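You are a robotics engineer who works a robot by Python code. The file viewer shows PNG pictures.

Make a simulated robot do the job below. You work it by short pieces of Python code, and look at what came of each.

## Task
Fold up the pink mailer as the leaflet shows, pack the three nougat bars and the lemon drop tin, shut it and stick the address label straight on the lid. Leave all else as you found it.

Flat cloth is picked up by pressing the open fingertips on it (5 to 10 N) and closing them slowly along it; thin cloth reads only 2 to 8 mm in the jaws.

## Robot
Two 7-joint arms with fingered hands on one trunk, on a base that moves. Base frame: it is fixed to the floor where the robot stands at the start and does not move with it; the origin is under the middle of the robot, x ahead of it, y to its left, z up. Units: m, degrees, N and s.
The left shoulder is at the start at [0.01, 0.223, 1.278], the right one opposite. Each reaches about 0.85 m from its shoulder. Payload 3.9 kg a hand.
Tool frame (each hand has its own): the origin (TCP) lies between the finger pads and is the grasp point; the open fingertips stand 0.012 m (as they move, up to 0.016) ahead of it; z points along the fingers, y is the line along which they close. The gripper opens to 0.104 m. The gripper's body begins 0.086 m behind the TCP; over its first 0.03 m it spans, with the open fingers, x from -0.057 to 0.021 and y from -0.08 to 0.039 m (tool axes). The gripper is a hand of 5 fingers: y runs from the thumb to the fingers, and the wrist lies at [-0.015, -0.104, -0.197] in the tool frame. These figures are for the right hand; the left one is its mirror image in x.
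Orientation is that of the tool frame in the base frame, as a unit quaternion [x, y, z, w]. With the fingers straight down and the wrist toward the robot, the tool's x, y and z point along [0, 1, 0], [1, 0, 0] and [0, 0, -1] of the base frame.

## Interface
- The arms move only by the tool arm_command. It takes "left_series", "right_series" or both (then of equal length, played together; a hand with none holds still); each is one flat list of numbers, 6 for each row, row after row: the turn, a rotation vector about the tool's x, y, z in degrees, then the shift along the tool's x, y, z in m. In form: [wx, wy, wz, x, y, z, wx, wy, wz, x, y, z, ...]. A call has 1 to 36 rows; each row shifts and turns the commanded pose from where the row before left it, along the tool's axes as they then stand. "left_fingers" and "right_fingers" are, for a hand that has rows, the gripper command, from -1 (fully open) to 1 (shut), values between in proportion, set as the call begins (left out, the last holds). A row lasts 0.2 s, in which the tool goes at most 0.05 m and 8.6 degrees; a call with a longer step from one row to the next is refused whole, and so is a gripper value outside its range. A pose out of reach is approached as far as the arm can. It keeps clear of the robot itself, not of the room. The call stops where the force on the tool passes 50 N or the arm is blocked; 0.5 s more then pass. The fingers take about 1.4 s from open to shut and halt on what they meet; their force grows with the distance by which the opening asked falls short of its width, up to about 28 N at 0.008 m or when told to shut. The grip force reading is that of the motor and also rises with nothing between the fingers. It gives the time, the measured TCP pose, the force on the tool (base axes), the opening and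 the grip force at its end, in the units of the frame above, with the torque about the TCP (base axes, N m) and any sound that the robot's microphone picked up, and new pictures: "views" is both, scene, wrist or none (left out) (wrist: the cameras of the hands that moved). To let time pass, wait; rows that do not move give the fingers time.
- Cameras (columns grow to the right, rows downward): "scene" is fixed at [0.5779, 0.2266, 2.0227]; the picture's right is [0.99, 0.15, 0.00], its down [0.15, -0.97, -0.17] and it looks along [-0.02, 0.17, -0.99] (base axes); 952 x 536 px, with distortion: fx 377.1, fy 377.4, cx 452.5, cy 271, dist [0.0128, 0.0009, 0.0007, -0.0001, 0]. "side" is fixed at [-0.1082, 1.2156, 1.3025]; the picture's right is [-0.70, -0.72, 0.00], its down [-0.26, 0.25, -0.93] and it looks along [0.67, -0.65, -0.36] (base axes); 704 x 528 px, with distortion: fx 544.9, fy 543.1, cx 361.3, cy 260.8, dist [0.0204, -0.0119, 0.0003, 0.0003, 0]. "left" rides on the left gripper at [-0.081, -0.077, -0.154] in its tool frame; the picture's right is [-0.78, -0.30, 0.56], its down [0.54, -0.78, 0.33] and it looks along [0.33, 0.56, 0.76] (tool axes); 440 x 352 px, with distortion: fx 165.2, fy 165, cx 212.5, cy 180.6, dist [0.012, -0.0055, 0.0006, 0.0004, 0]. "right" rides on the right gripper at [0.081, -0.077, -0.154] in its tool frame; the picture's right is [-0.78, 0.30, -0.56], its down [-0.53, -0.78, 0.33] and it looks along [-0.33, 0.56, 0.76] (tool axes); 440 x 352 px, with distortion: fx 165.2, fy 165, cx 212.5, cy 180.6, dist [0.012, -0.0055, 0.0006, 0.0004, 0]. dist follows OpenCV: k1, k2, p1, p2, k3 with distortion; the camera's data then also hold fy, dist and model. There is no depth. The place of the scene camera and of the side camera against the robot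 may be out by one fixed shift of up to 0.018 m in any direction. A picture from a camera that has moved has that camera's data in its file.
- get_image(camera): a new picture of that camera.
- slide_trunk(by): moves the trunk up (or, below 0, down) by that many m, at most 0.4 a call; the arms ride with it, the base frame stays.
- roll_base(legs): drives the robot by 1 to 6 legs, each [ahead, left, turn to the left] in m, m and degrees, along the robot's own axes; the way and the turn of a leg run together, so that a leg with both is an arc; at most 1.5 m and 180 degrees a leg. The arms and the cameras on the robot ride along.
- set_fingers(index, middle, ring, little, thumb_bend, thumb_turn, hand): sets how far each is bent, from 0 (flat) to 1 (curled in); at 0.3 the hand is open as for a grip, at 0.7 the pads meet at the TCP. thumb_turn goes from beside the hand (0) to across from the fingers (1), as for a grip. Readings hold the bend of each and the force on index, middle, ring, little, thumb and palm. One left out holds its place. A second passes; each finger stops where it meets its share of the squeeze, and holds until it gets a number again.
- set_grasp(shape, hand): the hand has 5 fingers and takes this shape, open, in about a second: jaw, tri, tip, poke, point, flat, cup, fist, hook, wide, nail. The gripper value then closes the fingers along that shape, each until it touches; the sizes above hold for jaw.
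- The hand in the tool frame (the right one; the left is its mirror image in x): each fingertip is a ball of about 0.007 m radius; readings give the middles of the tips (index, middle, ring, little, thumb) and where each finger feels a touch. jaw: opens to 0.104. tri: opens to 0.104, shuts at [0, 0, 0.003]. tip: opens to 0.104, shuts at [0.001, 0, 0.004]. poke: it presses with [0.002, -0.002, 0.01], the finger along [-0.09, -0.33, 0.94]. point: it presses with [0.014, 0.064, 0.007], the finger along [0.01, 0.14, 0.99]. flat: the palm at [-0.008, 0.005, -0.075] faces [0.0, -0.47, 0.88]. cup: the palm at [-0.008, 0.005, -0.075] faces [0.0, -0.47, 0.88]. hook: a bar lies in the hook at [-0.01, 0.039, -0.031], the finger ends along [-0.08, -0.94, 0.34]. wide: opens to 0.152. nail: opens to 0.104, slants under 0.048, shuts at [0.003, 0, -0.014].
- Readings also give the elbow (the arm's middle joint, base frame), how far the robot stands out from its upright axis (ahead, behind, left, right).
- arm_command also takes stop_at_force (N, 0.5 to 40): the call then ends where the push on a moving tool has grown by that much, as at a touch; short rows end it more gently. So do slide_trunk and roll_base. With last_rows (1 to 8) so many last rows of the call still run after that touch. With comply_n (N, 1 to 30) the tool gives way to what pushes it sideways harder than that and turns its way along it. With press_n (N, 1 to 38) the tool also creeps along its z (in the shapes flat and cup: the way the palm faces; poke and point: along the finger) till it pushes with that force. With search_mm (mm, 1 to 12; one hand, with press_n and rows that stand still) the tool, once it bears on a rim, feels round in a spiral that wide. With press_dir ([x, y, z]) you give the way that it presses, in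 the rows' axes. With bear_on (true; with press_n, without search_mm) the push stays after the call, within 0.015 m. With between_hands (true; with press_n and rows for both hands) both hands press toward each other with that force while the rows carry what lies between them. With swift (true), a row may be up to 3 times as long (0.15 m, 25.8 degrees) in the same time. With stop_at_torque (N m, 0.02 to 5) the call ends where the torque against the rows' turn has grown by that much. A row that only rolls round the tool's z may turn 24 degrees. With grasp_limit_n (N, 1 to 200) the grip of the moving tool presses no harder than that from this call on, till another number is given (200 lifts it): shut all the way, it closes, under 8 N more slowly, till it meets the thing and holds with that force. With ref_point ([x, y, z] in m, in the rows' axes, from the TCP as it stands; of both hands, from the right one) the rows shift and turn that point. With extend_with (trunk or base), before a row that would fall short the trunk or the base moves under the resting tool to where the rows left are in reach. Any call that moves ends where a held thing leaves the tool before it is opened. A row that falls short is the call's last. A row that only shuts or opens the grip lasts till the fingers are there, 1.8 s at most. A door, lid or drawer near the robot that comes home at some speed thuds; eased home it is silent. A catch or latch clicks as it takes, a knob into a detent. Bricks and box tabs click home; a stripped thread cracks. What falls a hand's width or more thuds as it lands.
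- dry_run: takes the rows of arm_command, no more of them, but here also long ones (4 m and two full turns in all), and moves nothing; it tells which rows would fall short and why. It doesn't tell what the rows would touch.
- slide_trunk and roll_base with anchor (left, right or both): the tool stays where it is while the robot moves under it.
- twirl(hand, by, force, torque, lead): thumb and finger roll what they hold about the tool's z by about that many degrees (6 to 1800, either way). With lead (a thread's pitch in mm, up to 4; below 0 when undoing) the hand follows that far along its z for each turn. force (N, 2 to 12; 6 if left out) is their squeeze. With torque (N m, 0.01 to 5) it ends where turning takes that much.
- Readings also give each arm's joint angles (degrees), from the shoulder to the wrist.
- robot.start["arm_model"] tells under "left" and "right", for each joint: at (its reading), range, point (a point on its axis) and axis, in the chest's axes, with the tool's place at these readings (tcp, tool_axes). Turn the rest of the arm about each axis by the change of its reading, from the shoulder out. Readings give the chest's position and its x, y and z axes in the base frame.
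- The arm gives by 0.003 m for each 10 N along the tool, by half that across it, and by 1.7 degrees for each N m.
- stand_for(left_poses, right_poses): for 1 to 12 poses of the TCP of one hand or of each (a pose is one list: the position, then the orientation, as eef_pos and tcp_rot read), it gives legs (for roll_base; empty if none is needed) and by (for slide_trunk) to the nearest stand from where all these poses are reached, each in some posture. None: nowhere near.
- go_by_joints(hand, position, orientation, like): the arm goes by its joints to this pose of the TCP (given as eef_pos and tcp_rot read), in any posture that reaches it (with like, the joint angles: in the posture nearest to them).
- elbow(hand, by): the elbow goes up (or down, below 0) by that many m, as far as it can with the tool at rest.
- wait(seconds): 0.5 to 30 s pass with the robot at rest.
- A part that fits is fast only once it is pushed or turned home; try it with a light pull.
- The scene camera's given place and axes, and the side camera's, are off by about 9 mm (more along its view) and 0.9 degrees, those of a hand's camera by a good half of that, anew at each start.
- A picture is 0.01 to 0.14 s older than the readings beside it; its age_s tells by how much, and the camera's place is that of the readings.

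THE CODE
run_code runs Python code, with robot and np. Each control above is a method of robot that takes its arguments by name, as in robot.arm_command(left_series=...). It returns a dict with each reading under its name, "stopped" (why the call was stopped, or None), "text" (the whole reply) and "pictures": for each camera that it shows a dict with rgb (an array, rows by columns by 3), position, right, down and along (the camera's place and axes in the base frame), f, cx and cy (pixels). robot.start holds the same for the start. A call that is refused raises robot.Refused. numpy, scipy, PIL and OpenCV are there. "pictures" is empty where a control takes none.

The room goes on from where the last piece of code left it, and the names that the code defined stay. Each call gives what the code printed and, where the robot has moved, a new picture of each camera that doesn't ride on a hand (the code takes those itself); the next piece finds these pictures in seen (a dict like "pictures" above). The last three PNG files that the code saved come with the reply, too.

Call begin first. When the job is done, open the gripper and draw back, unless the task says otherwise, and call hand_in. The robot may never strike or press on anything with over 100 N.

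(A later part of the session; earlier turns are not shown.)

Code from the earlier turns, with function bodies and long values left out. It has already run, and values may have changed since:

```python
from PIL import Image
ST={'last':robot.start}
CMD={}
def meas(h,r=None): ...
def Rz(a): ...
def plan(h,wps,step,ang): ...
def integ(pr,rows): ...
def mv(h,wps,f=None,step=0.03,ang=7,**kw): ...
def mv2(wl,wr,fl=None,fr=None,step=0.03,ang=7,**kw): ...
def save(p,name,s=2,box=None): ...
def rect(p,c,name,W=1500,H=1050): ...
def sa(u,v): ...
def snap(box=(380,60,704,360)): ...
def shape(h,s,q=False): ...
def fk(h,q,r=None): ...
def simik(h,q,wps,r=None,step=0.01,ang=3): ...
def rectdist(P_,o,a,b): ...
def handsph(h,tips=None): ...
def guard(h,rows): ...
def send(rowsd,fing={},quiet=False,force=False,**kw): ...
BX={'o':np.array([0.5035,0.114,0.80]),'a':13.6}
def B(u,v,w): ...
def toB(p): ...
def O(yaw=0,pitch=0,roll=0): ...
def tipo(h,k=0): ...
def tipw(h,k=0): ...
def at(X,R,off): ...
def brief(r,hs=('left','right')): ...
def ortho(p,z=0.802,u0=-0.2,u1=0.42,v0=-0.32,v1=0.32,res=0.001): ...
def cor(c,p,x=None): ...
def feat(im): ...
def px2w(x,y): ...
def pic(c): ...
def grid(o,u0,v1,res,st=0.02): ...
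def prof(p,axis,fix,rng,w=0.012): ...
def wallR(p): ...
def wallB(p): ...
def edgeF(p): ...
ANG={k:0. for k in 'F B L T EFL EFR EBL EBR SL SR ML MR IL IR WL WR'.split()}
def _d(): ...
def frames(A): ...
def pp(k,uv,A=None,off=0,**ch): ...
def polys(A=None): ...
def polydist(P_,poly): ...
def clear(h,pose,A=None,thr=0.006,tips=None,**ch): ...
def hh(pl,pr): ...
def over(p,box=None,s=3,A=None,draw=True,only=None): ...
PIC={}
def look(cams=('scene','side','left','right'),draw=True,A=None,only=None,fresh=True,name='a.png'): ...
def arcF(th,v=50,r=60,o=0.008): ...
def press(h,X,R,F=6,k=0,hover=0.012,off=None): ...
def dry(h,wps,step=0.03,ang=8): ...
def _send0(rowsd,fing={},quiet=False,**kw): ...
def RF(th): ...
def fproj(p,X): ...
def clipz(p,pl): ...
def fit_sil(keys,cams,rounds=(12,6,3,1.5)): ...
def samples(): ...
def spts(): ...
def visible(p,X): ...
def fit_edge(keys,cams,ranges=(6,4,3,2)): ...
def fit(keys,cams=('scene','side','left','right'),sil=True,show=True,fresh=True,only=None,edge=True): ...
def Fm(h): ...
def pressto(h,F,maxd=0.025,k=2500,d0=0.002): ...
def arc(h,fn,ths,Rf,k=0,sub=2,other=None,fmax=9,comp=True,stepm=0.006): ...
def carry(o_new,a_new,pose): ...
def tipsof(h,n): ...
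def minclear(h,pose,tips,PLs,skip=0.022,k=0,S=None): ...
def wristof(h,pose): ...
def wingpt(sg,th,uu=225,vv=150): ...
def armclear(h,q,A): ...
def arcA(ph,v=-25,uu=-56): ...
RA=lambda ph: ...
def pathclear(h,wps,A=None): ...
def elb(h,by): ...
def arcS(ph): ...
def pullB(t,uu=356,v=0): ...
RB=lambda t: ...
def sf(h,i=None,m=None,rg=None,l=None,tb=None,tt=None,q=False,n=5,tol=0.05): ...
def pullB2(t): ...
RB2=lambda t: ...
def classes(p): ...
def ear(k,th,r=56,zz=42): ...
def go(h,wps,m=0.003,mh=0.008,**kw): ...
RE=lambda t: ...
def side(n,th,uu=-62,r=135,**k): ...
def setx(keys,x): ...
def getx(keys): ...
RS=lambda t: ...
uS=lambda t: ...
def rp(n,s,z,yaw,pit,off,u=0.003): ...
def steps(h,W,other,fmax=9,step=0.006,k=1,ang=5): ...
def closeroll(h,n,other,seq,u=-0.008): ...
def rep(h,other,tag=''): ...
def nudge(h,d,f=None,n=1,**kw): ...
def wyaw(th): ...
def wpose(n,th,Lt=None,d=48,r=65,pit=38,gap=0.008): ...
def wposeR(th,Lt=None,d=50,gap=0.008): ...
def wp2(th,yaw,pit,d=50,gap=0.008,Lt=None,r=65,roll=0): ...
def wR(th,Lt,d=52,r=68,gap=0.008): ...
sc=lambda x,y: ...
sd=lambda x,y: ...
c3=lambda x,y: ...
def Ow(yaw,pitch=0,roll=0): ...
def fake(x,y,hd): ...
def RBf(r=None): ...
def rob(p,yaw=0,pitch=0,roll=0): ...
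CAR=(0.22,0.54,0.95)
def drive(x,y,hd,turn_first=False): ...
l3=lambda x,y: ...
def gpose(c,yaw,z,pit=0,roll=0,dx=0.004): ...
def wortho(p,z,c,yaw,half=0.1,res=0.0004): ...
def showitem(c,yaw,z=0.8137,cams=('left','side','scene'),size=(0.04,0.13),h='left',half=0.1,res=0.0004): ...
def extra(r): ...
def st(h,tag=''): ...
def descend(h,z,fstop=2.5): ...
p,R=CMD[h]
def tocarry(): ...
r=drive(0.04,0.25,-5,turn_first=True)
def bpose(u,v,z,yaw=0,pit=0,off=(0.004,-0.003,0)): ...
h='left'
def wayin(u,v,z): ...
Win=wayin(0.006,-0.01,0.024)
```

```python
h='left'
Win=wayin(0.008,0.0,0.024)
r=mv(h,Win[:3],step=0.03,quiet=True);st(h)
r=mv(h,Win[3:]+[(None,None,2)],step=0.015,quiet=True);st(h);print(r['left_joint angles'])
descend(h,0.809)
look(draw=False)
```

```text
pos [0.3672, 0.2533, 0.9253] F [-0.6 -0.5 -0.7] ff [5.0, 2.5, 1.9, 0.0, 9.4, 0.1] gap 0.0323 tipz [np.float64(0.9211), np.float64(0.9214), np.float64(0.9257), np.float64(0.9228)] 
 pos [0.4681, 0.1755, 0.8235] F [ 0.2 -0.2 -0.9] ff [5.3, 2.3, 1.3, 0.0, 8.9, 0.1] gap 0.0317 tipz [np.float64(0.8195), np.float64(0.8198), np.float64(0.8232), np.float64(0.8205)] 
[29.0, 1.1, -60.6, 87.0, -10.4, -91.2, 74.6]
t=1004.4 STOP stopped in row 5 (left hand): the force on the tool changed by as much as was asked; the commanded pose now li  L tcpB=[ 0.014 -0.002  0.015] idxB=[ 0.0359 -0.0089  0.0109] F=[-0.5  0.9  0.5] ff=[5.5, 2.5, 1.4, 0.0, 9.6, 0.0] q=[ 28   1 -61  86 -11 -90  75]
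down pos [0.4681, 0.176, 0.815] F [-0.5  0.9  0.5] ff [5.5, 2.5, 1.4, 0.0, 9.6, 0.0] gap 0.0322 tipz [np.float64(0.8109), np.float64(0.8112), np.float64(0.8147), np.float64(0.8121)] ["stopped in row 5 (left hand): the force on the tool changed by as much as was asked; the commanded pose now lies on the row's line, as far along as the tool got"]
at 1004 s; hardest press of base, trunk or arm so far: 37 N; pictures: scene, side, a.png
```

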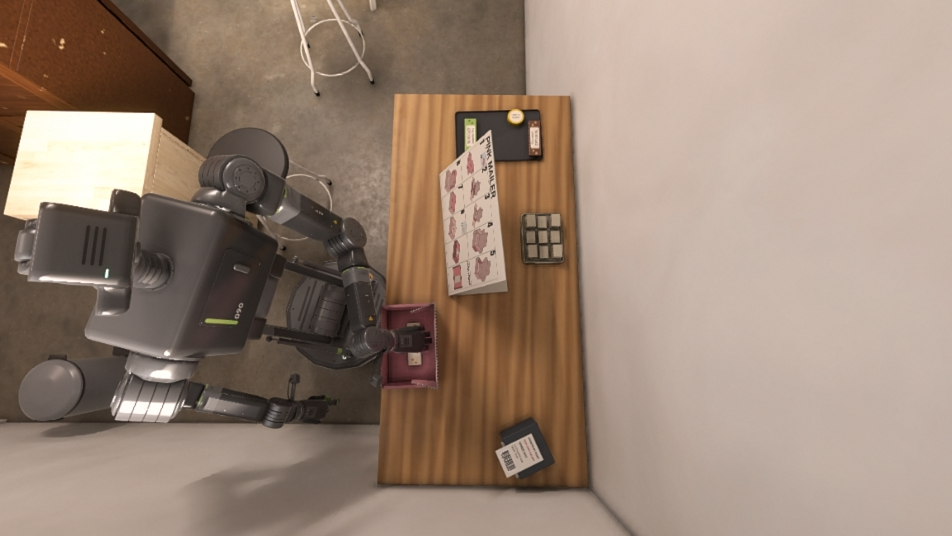

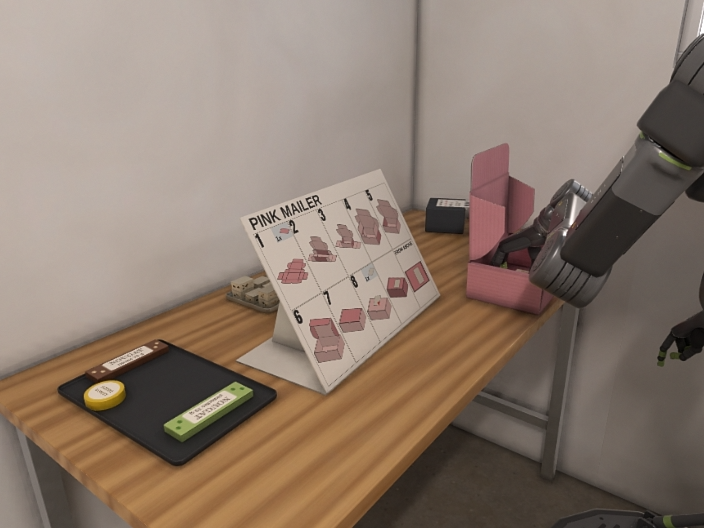

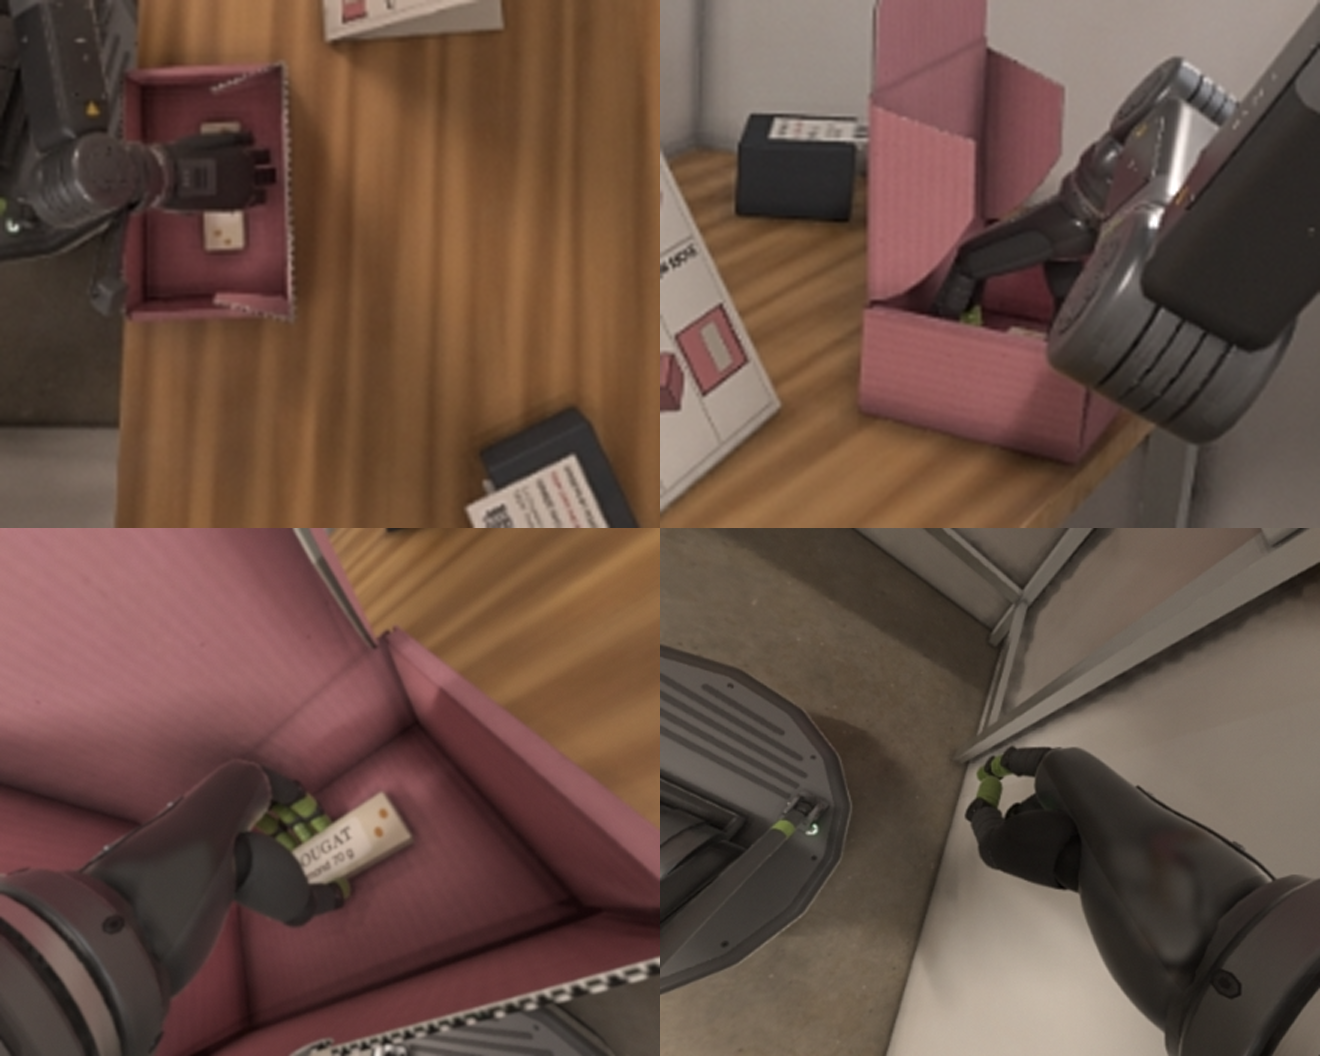

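```python
h='left'
r=mv(h,[(None,None,5)],f=0.08,quiet=True,grasp_limit_n=200);st(h,'open')
p,R=CMD[h]
r=mv(h,[(p+[0,0,0.03],R),(None,None,2)],step=0.01,quiet=True);st(h,'up')
r=mv(h,[(B(-0.032,-0.008,0.045),R),(None,None,4)],f=0.9,step=0.012,quiet=True);print(r['left_fingertips'])
print(clear(h,(B(-0.032,-0.008,0.016),R),thr=0.02),clear(h,(B(0.018,-0.008,0.016),R),thr=0.02))
PIC['left']=pic('left');PIC['scene']=pic('scene')
def inbox(z=0.816,cams=('left','scene')):
    ims=[]
    for c in cams:
        PIC[c]=pic(c);ims.append(grid(ortho(PIC[c],z,-0.1,0.1,-0.13,0.13,0.0004),-0.1,0.13,0.0004))
    Image.fromarray(np.hstack(ims)).save('a.png')
inbox()
```

```text
open pos [0.4683, 0.1762, 0.8147] F [0.1 0.1 0.7] ff [0.0, 0.1, 0.1, 0.0, 0.0, 0.0] gap 0.0479 tipz [np.float64(0.8108), np.float64(0.8108), np.float64(0.815), np.float64(0.8118)] 
up pos [0.467, 0.1759, 0.844] F [-0.2 -0.6  0.2] ff [0.1, 0.0, 0.0, 0.0, 0.0, 0.0] gap 0.0473 tipz [np.float64(0.8401), np.float64(0.8401), np.float64(0.8443), np.float64(0.8411)] 
[[-0.0065, 0.0099, 0.004], [0.0106, 0.0104, 0.0033], [0.0283, 0.0098, 0.0002], [0.043, 0.0124, -0.012], [0.0005, -0.0113, 0.0031]]
{'base:idx': 3, 'base:lit': 19, 'base:ring': 7, 'base:mid': 4, 'base:thumb': 4, 'F:thumb': 0, 'table:idx': 5, 'table:ring': 9, 'table:mid': 6, 'table:thumb': 6} {'base:idx': 3, 'base:lit': 19, 'base:ring': 7, 'base:mid': 4, 'base:thumb': 4, 'B:idx': 14, 'B:ring': 11, 'B:mid': 6, 'table:idx': 5, 'table:ring': 9, 'table:mid': 6, 'table:thumb': 6}
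at 1009 s; hardest press of base, trunk or arm so far: 37 N; pictures: scene, side, a.png
```

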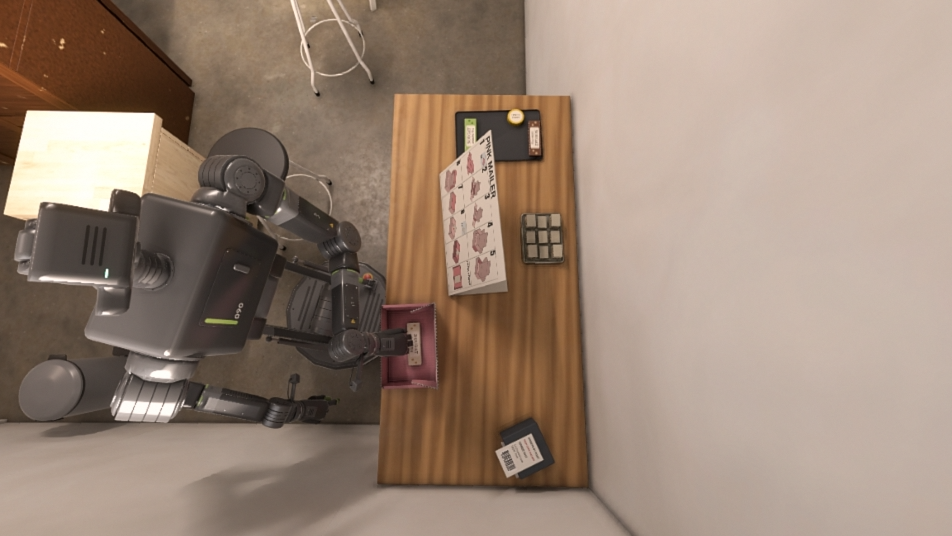

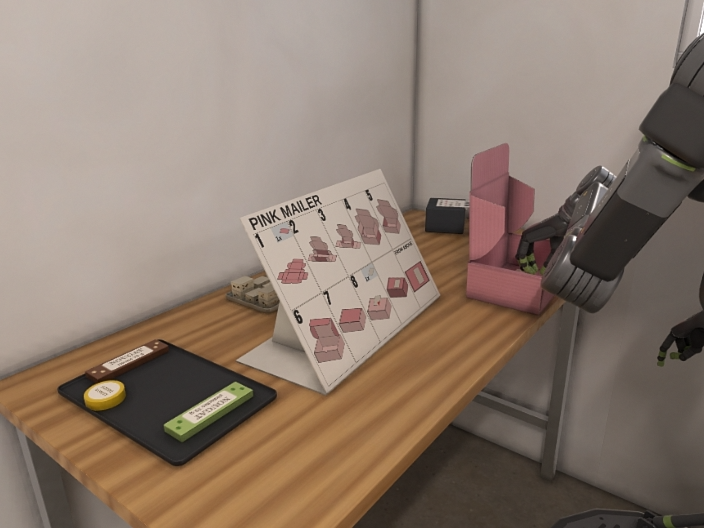

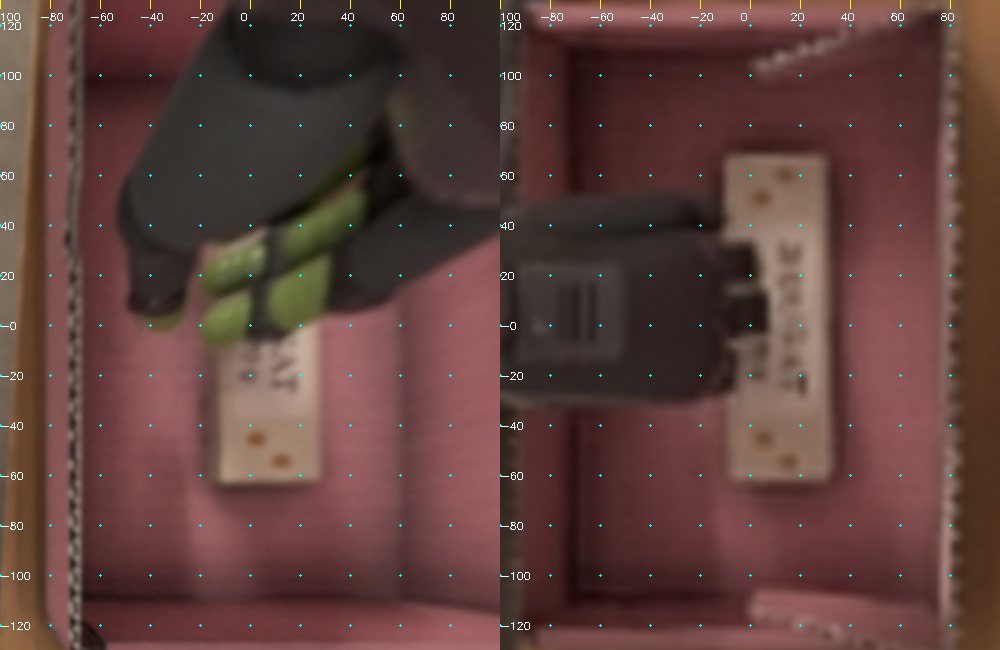

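```python
h='left';p,R=CMD[h]
for (u,z) in ((-0.032,0.028),(-0.030,0.017),(-0.01,0.017),(0.014,0.017)):
    r=mv(h,[(B(u,-0.008,z),R),(None,None,3)],step=0.005,quiet=True);st(h,f'{u} {z}')
    if np.linalg.norm(Fm(h))>3: break
r=mv(h,[(B(0.0,-0.008,0.02),R),(B(-0.005,-0.008,0.11),R),(None,None,2)],step=0.012,quiet=True)
inbox()
```

```text
-0.032 0.028 pos [0.4248, 0.161, 0.8287] F [ 0.1 -0.2 -0.1] ff [0.0, 0.0, 0.0, 0.0, 0.0, 0.1] gap 0.0063 tipz [np.float64(0.8248), np.float64(0.8254), np.float64(0.8285), np.float64(0.8256)] 
-0.03 0.017 pos [0.4255, 0.1616, 0.8181] F [-0.6 -0.2  2.6] ff [0.1, 3.0, 0.0, 0.0, 0.1, 0.0] gap 0.0062 tipz [np.float64(0.8142), np.float64(0.8147), np.float64(0.818), np.float64(0.8149)] 
-0.01 0.017 pos [0.4438, 0.1647, 0.8192] F [-1.4 -0.3  3.7] ff [0.1, 4.5, 0.0, 0.0, 0.1, 0.0] gap 0.0064 tipz [np.float64(0.8153), np.float64(0.8157), np.float64(0.8191), np.float64(0.816)]
at 1016 s; hardest press of base, trunk or arm so far: 37 N; pictures: scene, side, a.png
```

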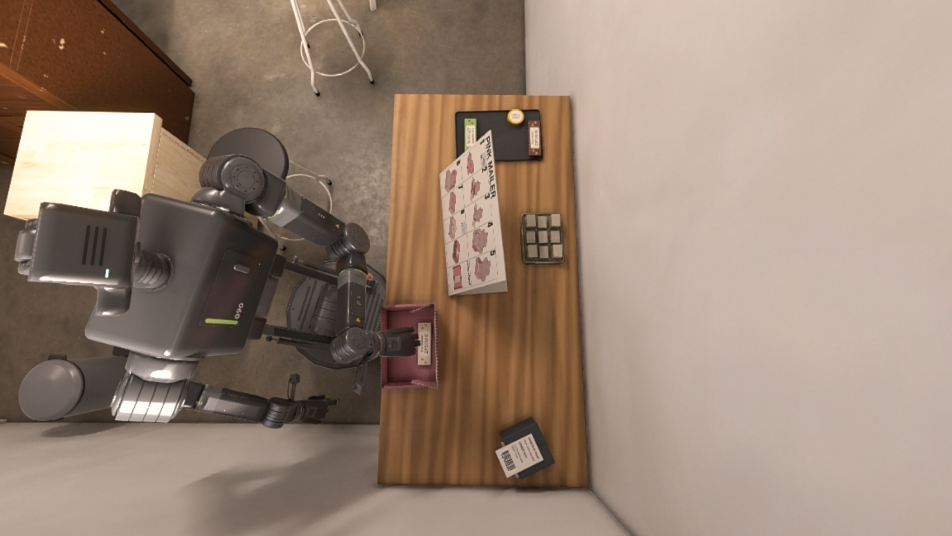

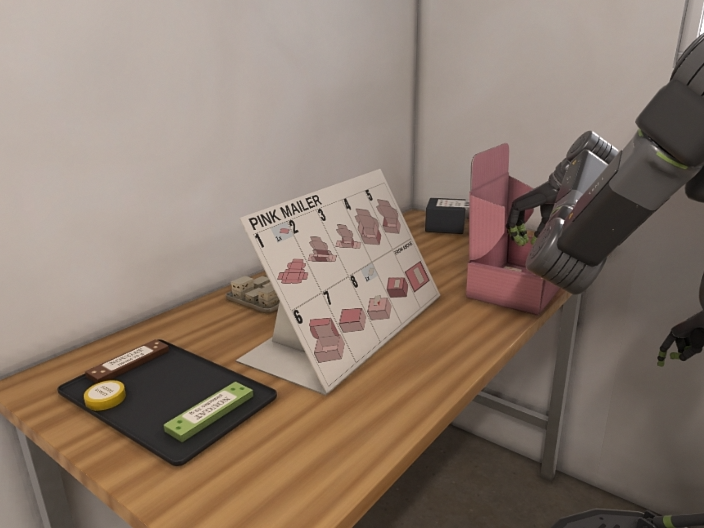

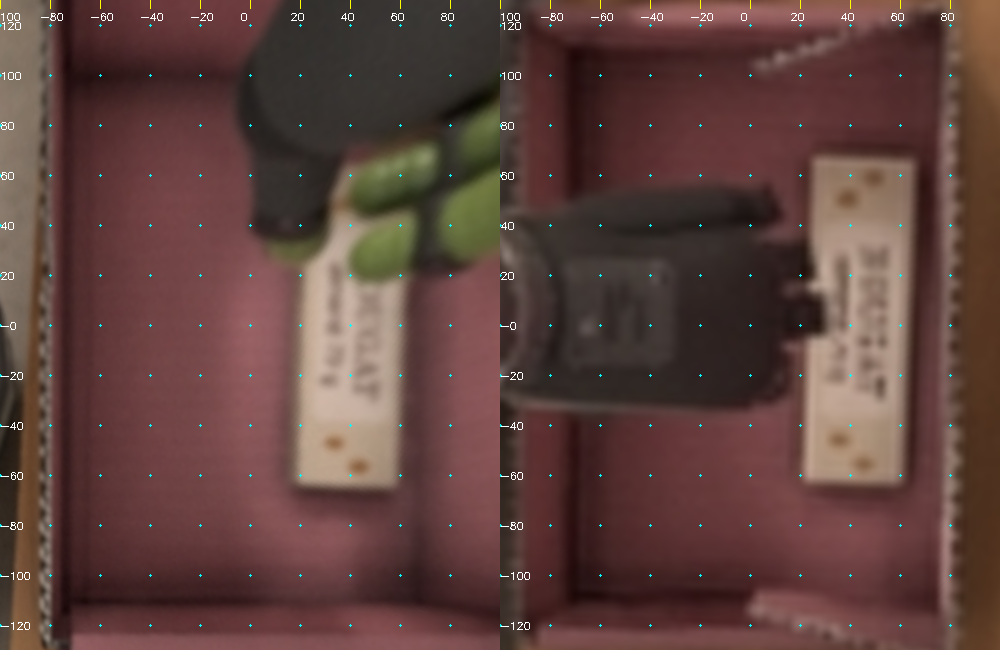

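```python
h='left';R=O(0,0)
def pushto(u0,u1,z=0.0195):
    r=mv(h,[(B(u0,-0.010,0.05),R),(B(u0,-0.010,z),R),(None,None,2)],step=0.012,quiet=True);st(h,'low')
    r=mv(h,[(B(u1,-0.010,z),R),(None,None,3)],step=0.004,quiet=True);st(h,'push')
    r=mv(h,[(B(u1-0.012,-0.008,z+0.004),R),(B(-0.02,0.0,0.11),R),(None,None,2)],step=0.015,quiet=True)
pushto(-0.010,0.011)
inbox()
def wayout():
    r=mv(h,[bpose(-0.06,0.02,0.125),bpose(-0.07,0.10,0.125,-3),(np.array([0.385,0.42,0.925]),Ow(8)),(np.array([0.375,0.58,0.93]),Ow(8)),rob(CAR,20,0)],f=-0.12,step=0.035,quiet=True);print(r['left_joint angles'],r['left_elbow'])
wayout()
```

```text
low pos [0.445, 0.1644, 0.8192] F [ 0.3 -0.1 -0.2] ff [0.0, 0.0, 0.1, 0.1, 0.0, 0.1] gap 0.0066 tipz [np.float64(0.8152), np.float64(0.8157), np.float64(0.8192), np.float64(0.816)] 
push pos [0.4658, 0.169, 0.8201] F [-0.6 -0.   1.1] ff [0.0, 1.6, 0.0, 0.1, 0.0, 0.0] gap 0.0065 tipz [np.float64(0.8161), np.float64(0.817), np.float64(0.8201), np.float64(0.8169)] 
[-48.5, 38.0, 55.7, 123.0, 55.3, -65.4, 8.4] [-0.0871, 0.6997, 1.0945]
at 1028 s; hardest press of base, trunk or arm so far: 37 N; pictures: scene, side, a.png
```

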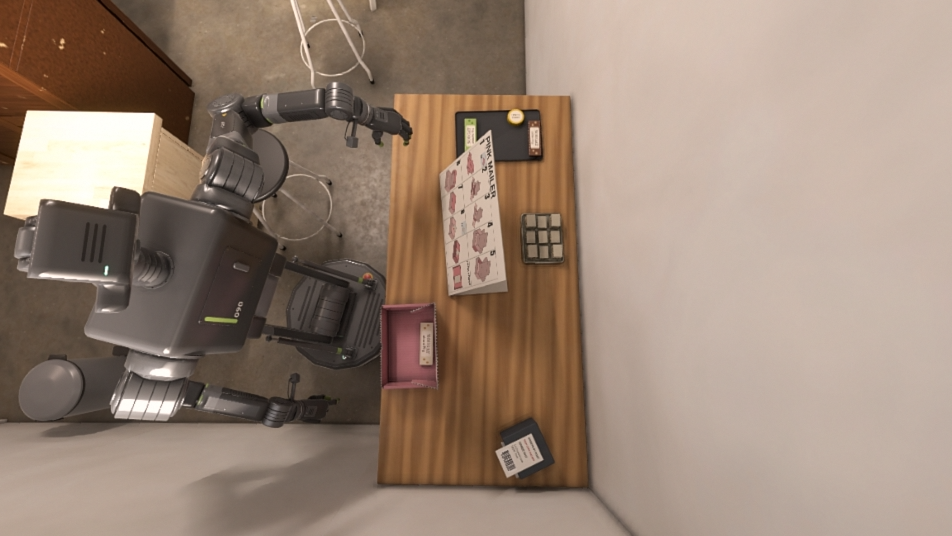

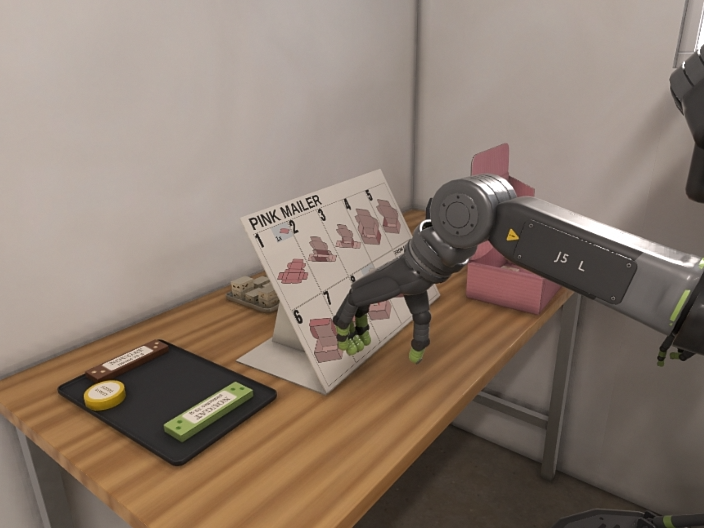

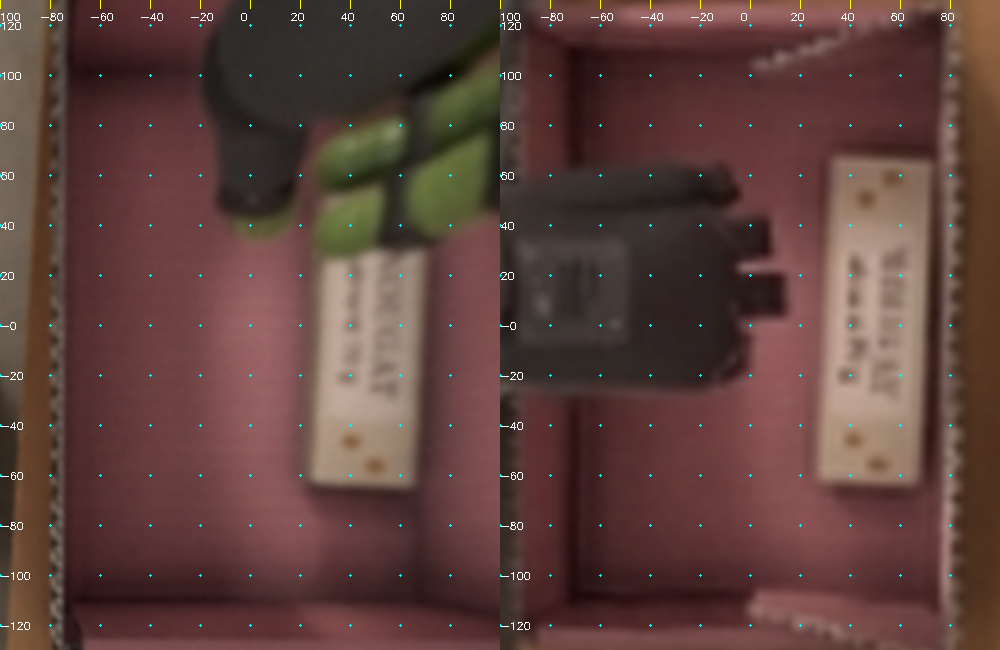

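```python
h='left'
r=drive(0.178,0.49,-15)
cg=(0.532,0.907)
r=mv(h,[gpose(cg,8.7,0.90),gpose(cg,8.7,0.845),(None,None,3)],step=0.025,quiet=True);st(h)
showitem(cg,8.7,z=0.816)
```

```text
[0.1786, 0.4873, -15.1] None ['hardest press of base, trunk or arm so far: 37 N', 'stops so far: 1']
 pos [0.5313, 0.9023, 0.8445] F [ 0.1 -0.1 -0.3] ff [0.0, 0.1, 0.1, 0.1, 0.0, 0.1] gap 0.0573 tipz [np.float64(0.8402), np.float64(0.8413), np.float64(0.8445), np.float64(0.8406)]
at 1033 s; hardest press of base, trunk or arm so far: 37 N; pictures: scene, side, a.png
```

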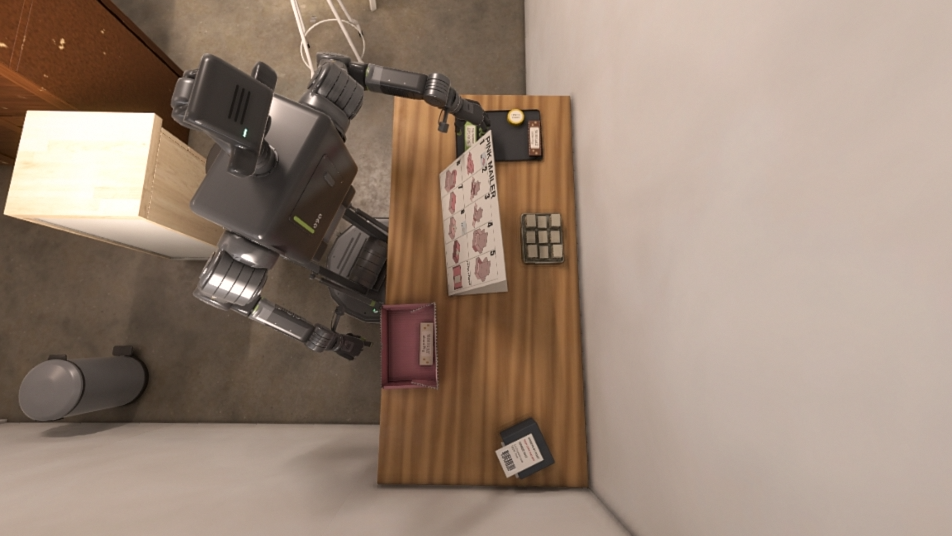

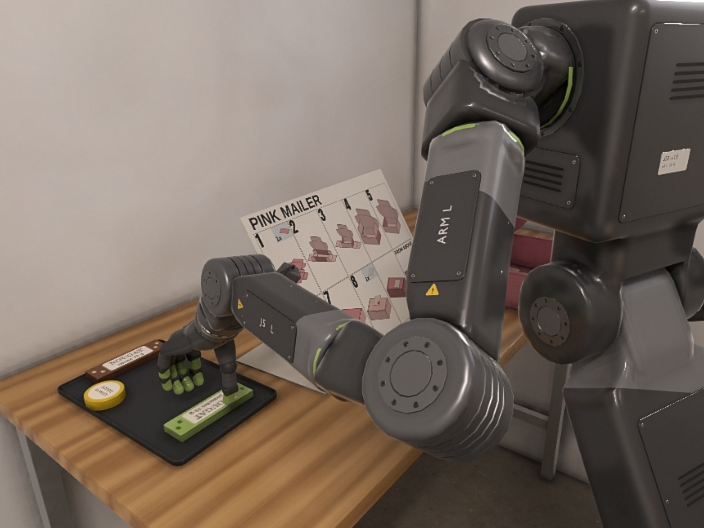

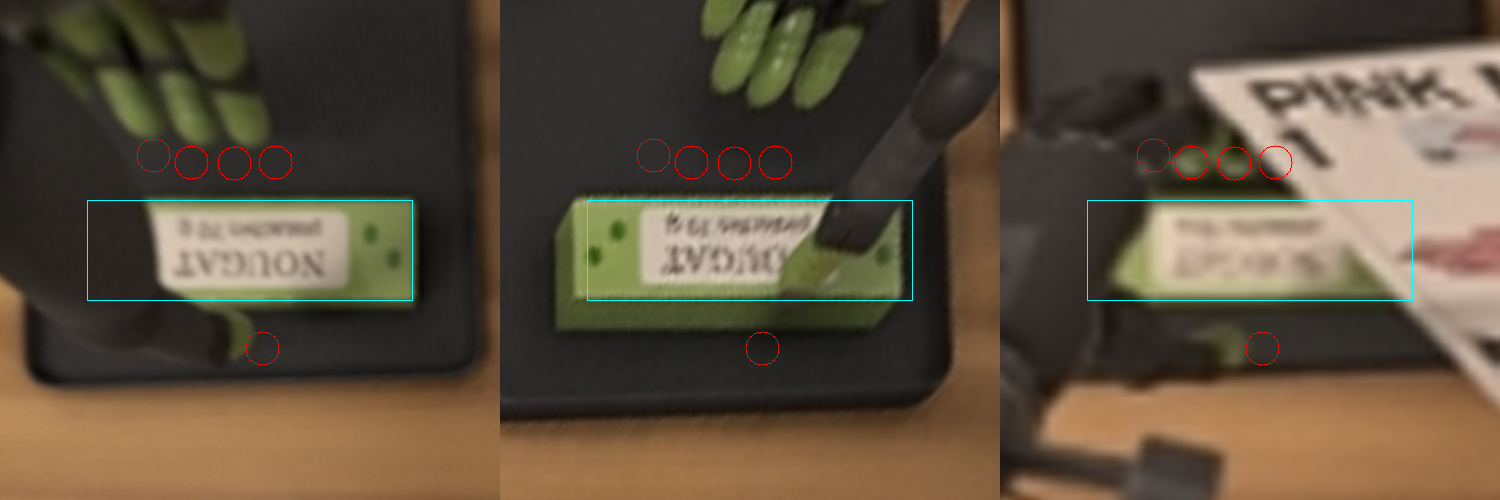

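```python
h='left'
def pick(c,yaw,zlow=0.811,dx=0.004):
    r=mv(h,[gpose(c,yaw,0.823,dx=dx),(None,None,2)],step=0.008,quiet=True)
    descend(h,zlow)
    r=mv(h,[(None,None,8)],f=1.0,grasp_limit_n=9,quiet=True);st(h,'grip')
    p,R=CMD[h]
    r=mv(h,[(p+[0,0,0.025],R),(None,None,4)],step=0.005,quiet=True);st(h,'lift')
    print(r['left_fingertips'],r['left_touch'])
    PIC['left']=pic('left');PIC['side']=pic('side')
    Image.fromarray(np.hstack([over(PIC['left'],(120,100,340,276),3,draw=False),over(PIC['side'],(60,300,280,476),3,draw=False)])).save('a.png')
pick((0.533,0.907),8.7)
```

```text
t=1035.3 STOP stopped in row 4 (left hand): the force on the tool changed by as much as was asked; the commanded pose now li  L tcpB=[0.222 0.697 0.015] idxB=[0.2582 0.6892 0.0105] F=[ 0.  -0.7 -0.3] ff=[0.1, 0.0, 0.1, 0.1, 0.0, 0.0] q=[-39  28  32 115  32 -52  14]
down pos [0.5323, 0.9023, 0.8148] F [ 0.  -0.7 -0.3] ff [0.1, 0.0, 0.1, 0.1, 0.0, 0.0] gap 0.0575 tipz [np.float64(0.8105), np.float64(0.8116), np.float64(0.8148), np.float64(0.8117)] ["stopped in row 4 (left hand): the force on the tool changed by as much as was asked; the commanded pose now lies on the row's line, as far along as the tool got"]
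grip pos [0.5324, 0.9027, 0.8156] F [ 0.  -0.1  0.9] ff [6.4, 2.4, 1.4, 0.1, 9.3, 0.1] gap 0.0339 tipz [np.float64(0.8113), np.float64(0.8119), np.float64(0.8147), np.float64(0.8119)] 
lift pos [0.5322, 0.9034, 0.8403] F [-0.1  0.2 -0.6] ff [4.9, 2.1, 2.0, 0.0, 9.0, 0.0] gap 0.0346 tipz [np.float64(0.8365), np.float64(0.8366), np.float64(0.8393), np.float64(0.8373)] 
[[-0.007, 0.0225, 0.0039], [0.011, 0.0237, 0.0038], [0.0275, 0.0236, 0.001], [0.0426, 0.0189, -0.0121], [0.0009, -0.0278, 0.0029]] [[-0.0068, 0.0181, 0.0039], [0.0107, 0.0179, 0.0033], [0.0283, 0.0168, 0.0014], None, [0.0012, -0.0225, 0.0034]]
at 1040 s; hardest press of base, trunk or arm so far: 37 N; pictures: scene, side, a.png
```

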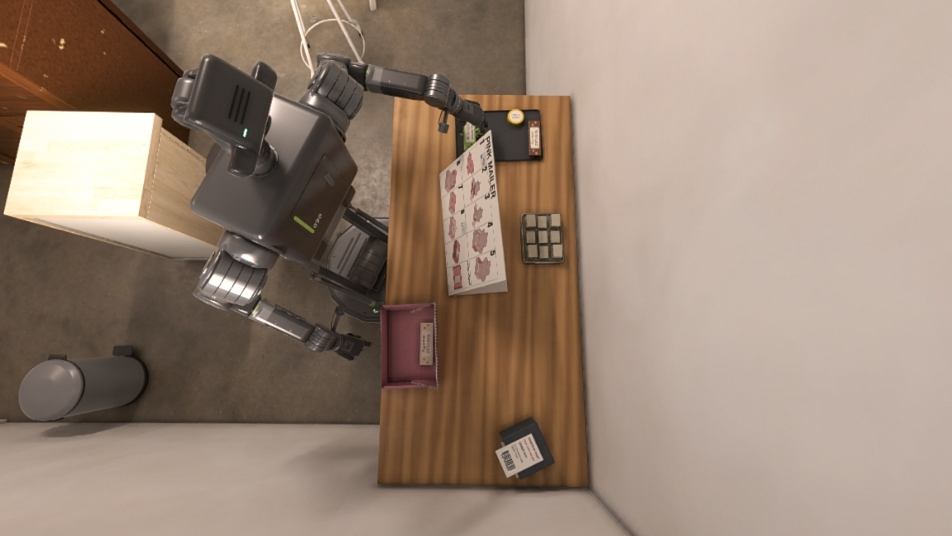

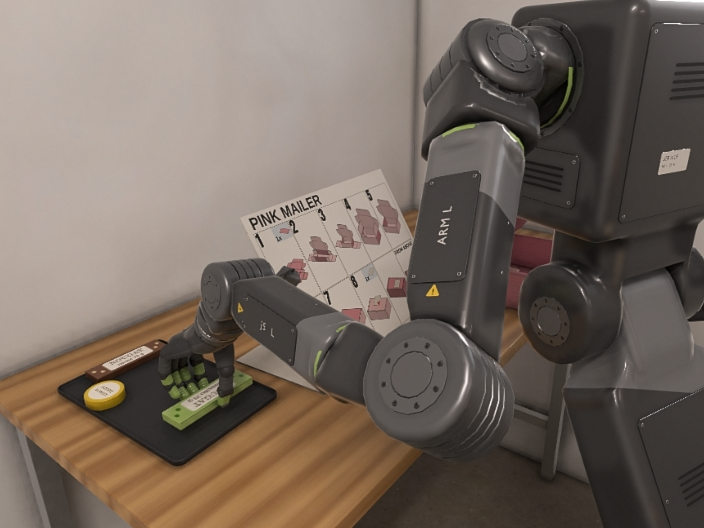

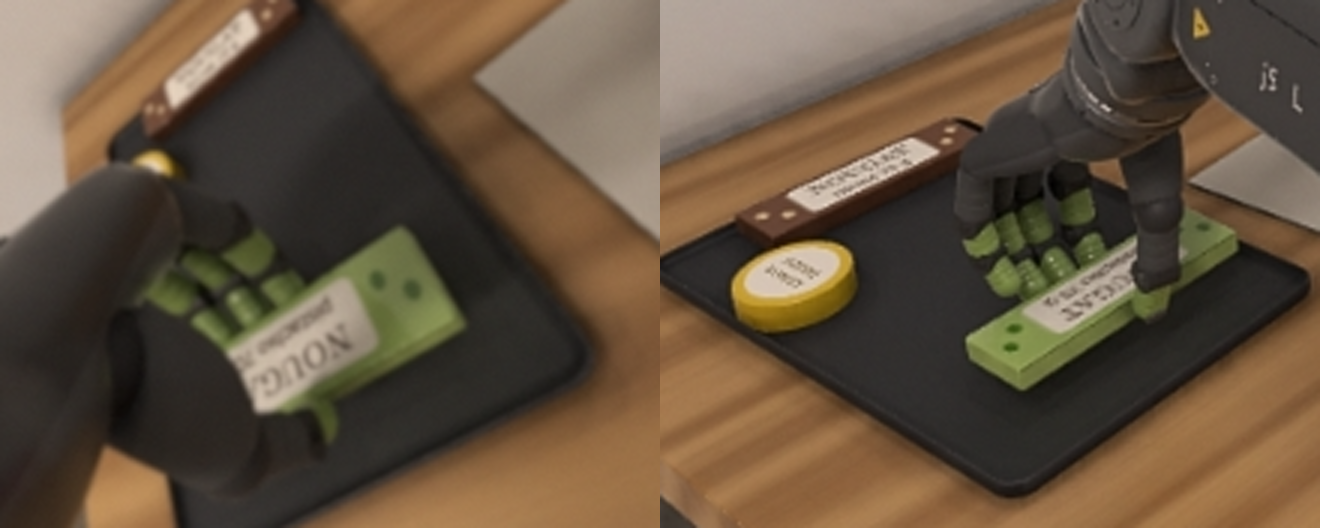

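```python
h='left'
tocarry()
r=drive(0.04,0.25,-5,turn_first=True)
Win=wayin(-0.020,0.0,0.024)
print(pathclear(h,Win),clear(h,bpose(-0.020,0,0.014),thr=0.012))
r=mv(h,Win[:3],step=0.03,quiet=True)
r=mv(h,Win[3:]+[(None,None,2)],step=0.015,quiet=True);st(h);print(toB(meas(h)[0]))
descend(h,0.809)
inbox()
```

```text
carry pos [0.5329, 0.9532, 0.9523] F [ 0.1  0.4 -0.5] ff [4.4, 2.3, 1.8, 0.1, 8.6, 0.0] gap 0.0336 tipz [np.float64(0.949), np.float64(0.9485), np.float64(0.9516), np.float64(0.9496)] 
[-48.2, 38.6, 55.7, 122.5, 55.5, -65.8, 8.1]
[0.042, 0.2538, -5.2] None ['hardest press of base, trunk or arm so far: 37 N', 'stops so far: 1']
((0.0112, 'base', 'mid', '96/97'), 0.279) {'base:idx': 2, 'base:ring': 5, 'base:mid': 1, 'base:thumb': 2, 'F:thumb': 10, 'table:idx': 4, 'table:ring': 7, 'table:mid': 3, 'table:thumb': 4}
 pos [0.4395, 0.1678, 0.8238] F [ 0.5  0.1 -1. ] ff [5.1, 2.5, 1.5, 0.0, 9.3, 0.1] gap 0.0336 tipz [np.float64(0.8205), np.float64(0.8194), np.float64(0.8236), np.float64(0.8208)] 
[-0.0155 -0.0046  0.0238]
t=1055.3 STOP stopped in row 5 (left hand): the force on the tool changed by as much as was asked; the commanded pose now li  L tcpB=[-0.015 -0.004  0.016] idxB=[ 0.0075 -0.0102  0.0131] F=[-0.8  1.   1.6] ff=[5.4, 2.7, 1.5, 0.0, 9.5, 0.1] q=[ 28   1 -65  89 -10 -93  78]
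down pos [0.4397, 0.168, 0.8164] F [-0.8  1.   1.6] ff [5.4, 2.7, 1.5, 0.0, 9.5, 0.1] gap 0.0337 tipz [np.float64(0.8131), np.float64(0.8121), np.float64(0.8163), np.float64(0.813)] ["stopped in row 5 (left hand): the force on the tool changed by as much as was asked; the commanded pose now lies on the row's line, as far along as the tool got"]
at 1055 s; hardest press of base, trunk or arm so far: 37 N; pictures: scene, side, a.png
```

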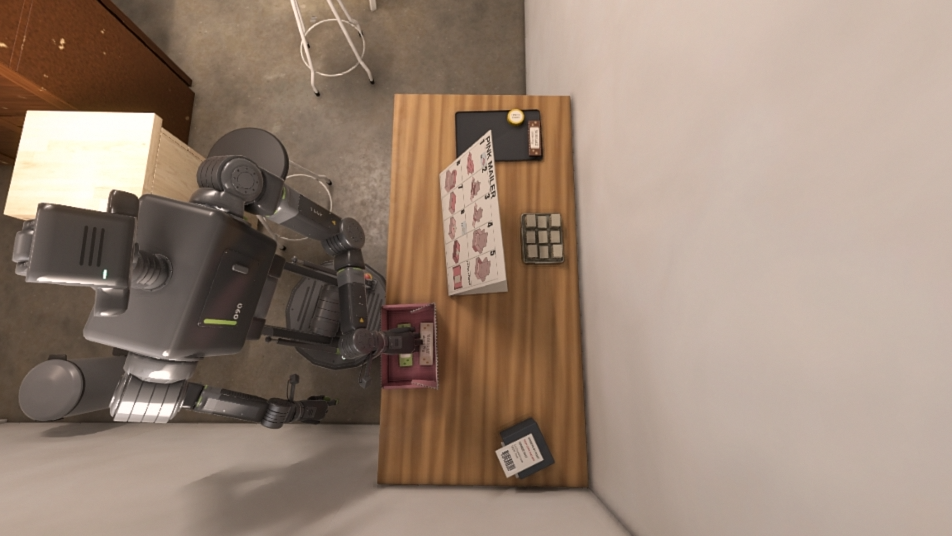

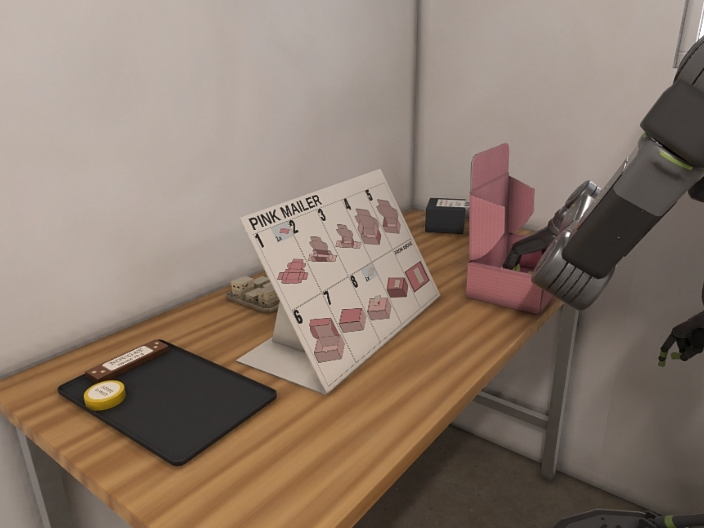

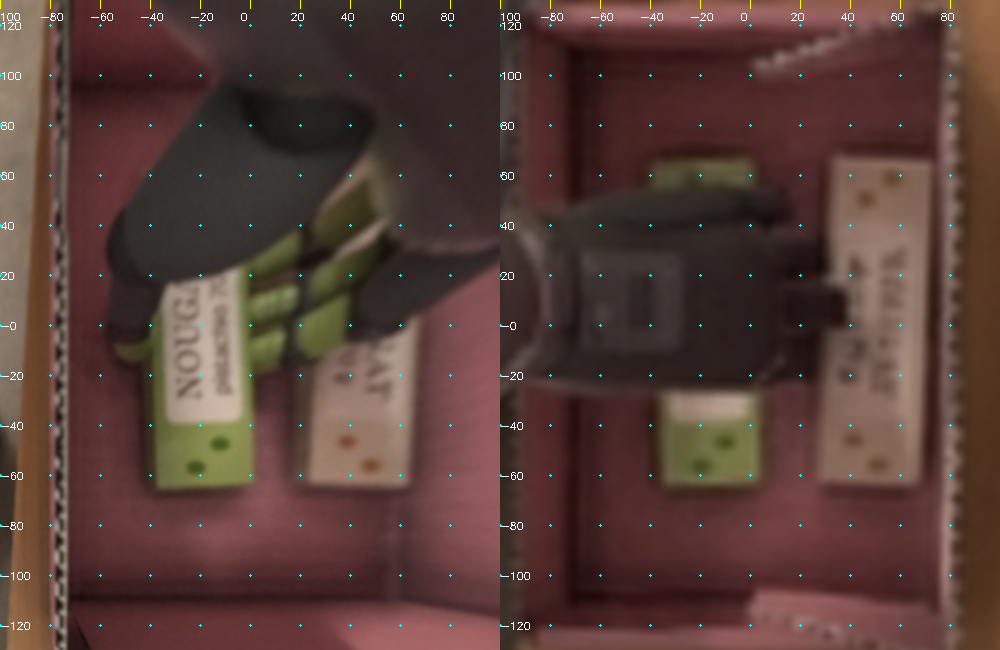

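```python
h='left'
r=mv(h,[(None,None,5)],f=0.1,quiet=True,grasp_limit_n=200);st(h,'open')
oT=tipo(h,4);t0_=toB(CMD[h][0]+CMD[h][1]@oT);print(t0_,toB(tipw(h,4)))
W=[at(B(t0_[0]+0.003,0.0,0.013),O(0,15),oT),at(B(-0.035,0.0,0.013),O(0,15),oT),at(B(-0.022,0.0,0.013),O(0,15),oT)]
print([clear(h,w_,thr=0.004) for w_ in W])
ok=steps(h,W,'right',fmax=4,step=0.004)
p,R=CMD[h]
r=mv(h,[(p+Rz(BX['a'])@[-0.003,0,0.02],R),(B(-0.01,0.0,0.11),O(0,0)),(None,None,2)],step=0.015,quiet=True)
inbox()
wayout()
```

```text
open pos [0.4383, 0.168, 0.8155] F [-0.2  0.2  0.4] ff [0.1, 0.8, 0.1, 0.0, 0.0, 0.1] gap 0.0468 tipz [np.float64(0.8111), np.float64(0.8114), np.float64(0.815), np.float64(0.8127)] 
[-0.0469 -0.0038  0.0136] [-0.0483 -0.0035  0.0127]
[{'F:thumb': -4}, {'F:thumb': 3}, {}]
tip [14. 10. 27.] th [-45.   0.  13.] F [ 1.8 -0.6  2.8] [0.0, 0.0, 0.0, 0.1, 4.1, 0.1] o [-0.1 -0.  -0.1] 
tip [23.  9. 25.] th [-35.  -1.  13.] F [-1.3  0.1  2.6] [0.0, 0.0, 0.1, 0.0, 0.8, 0.1] o [ 0.2 -0.  -0.2] 
tip [36. 10. 27.] th [-23.  -0.  13.] F [-1.  -0.3  2.1] [0.0, 0.0, 0.0, 0.1, 1.4, 0.0] o [-0.1 -0.1  0.2] 
  !dev left 0.0064 0.3
[17.7, 120.0, -76.6, 121.8, -17.3, -15.3, 130.7] [0.0542, 0.7638, 1.4093]
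at 1070 s; hardest press of base, trunk or arm so far: 37 N; pictures: scene, side, a.png
```

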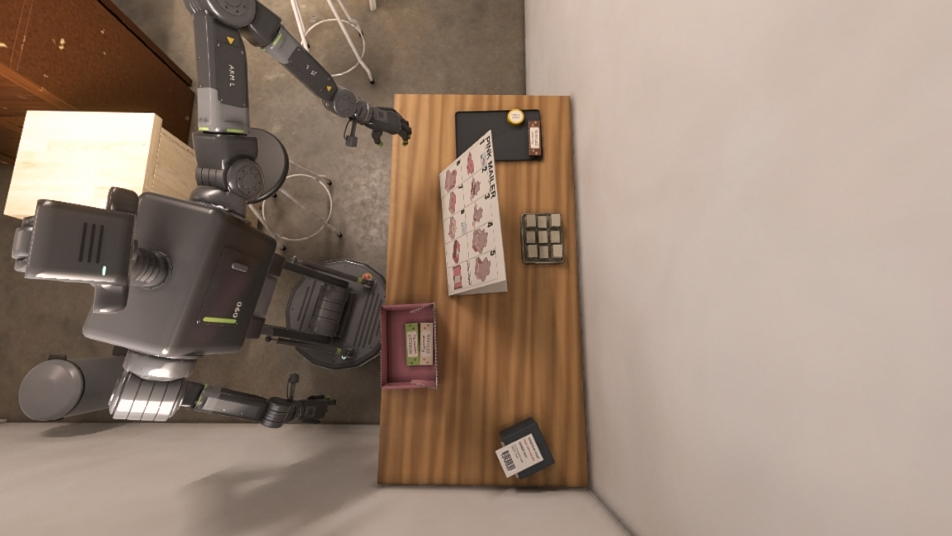

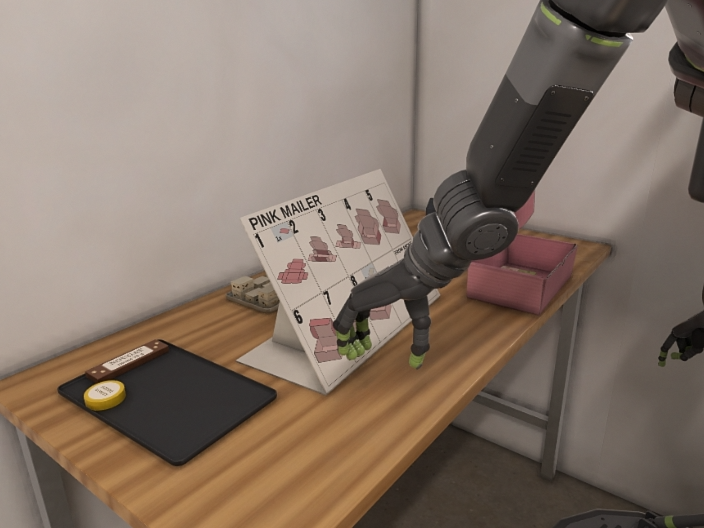

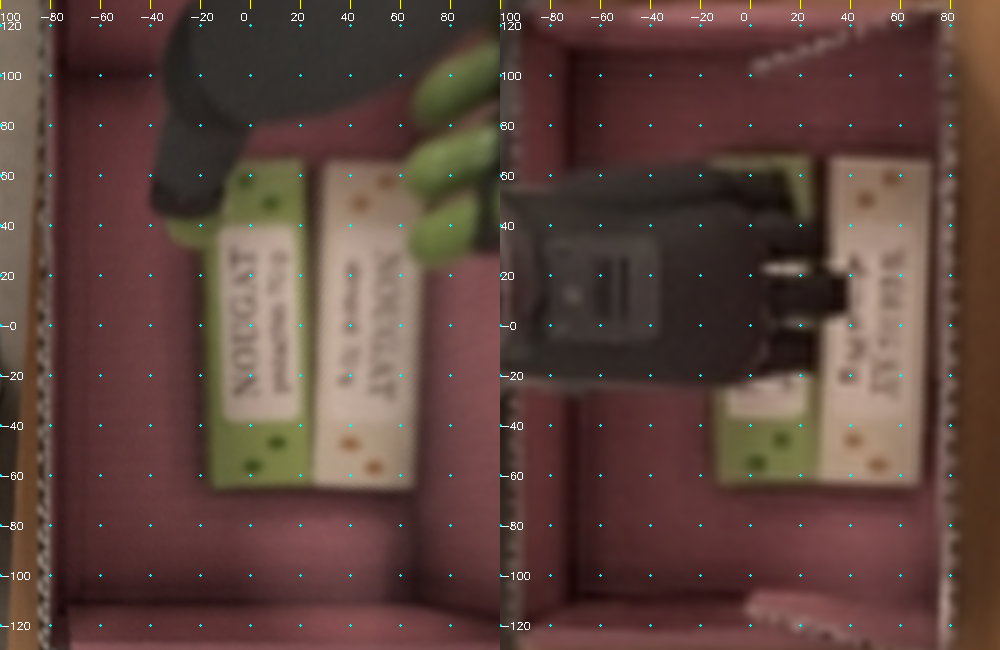

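```python
h='left'
elb(h,-0.3);print(ST['last']['left_joint angles'],ST['last']['left_elbow'])
```

```text
t=1072.6  ['left hand out of reach, approached as far as the arm can: row 1'] L tcpB=[-0.026  0.615  0.147] idxB=[0.01   0.6109 0.1435] F=[ 0.6 -0.6  0.8] ff=[0.1, 0.0, 0.0, 0.0, 0.1, 0.0] q=[ 103  128 -120  122   58  -43   24]
   elbow [-0.0917, 0.7527, 1.215]
[102.8, 128.4, -119.8, 121.6, 58.0, -43.0, 24.5] [-0.0917, 0.7527, 1.215]
at 1073 s; hardest press of base, trunk or arm so far: 37 N; pictures: scene, side
```

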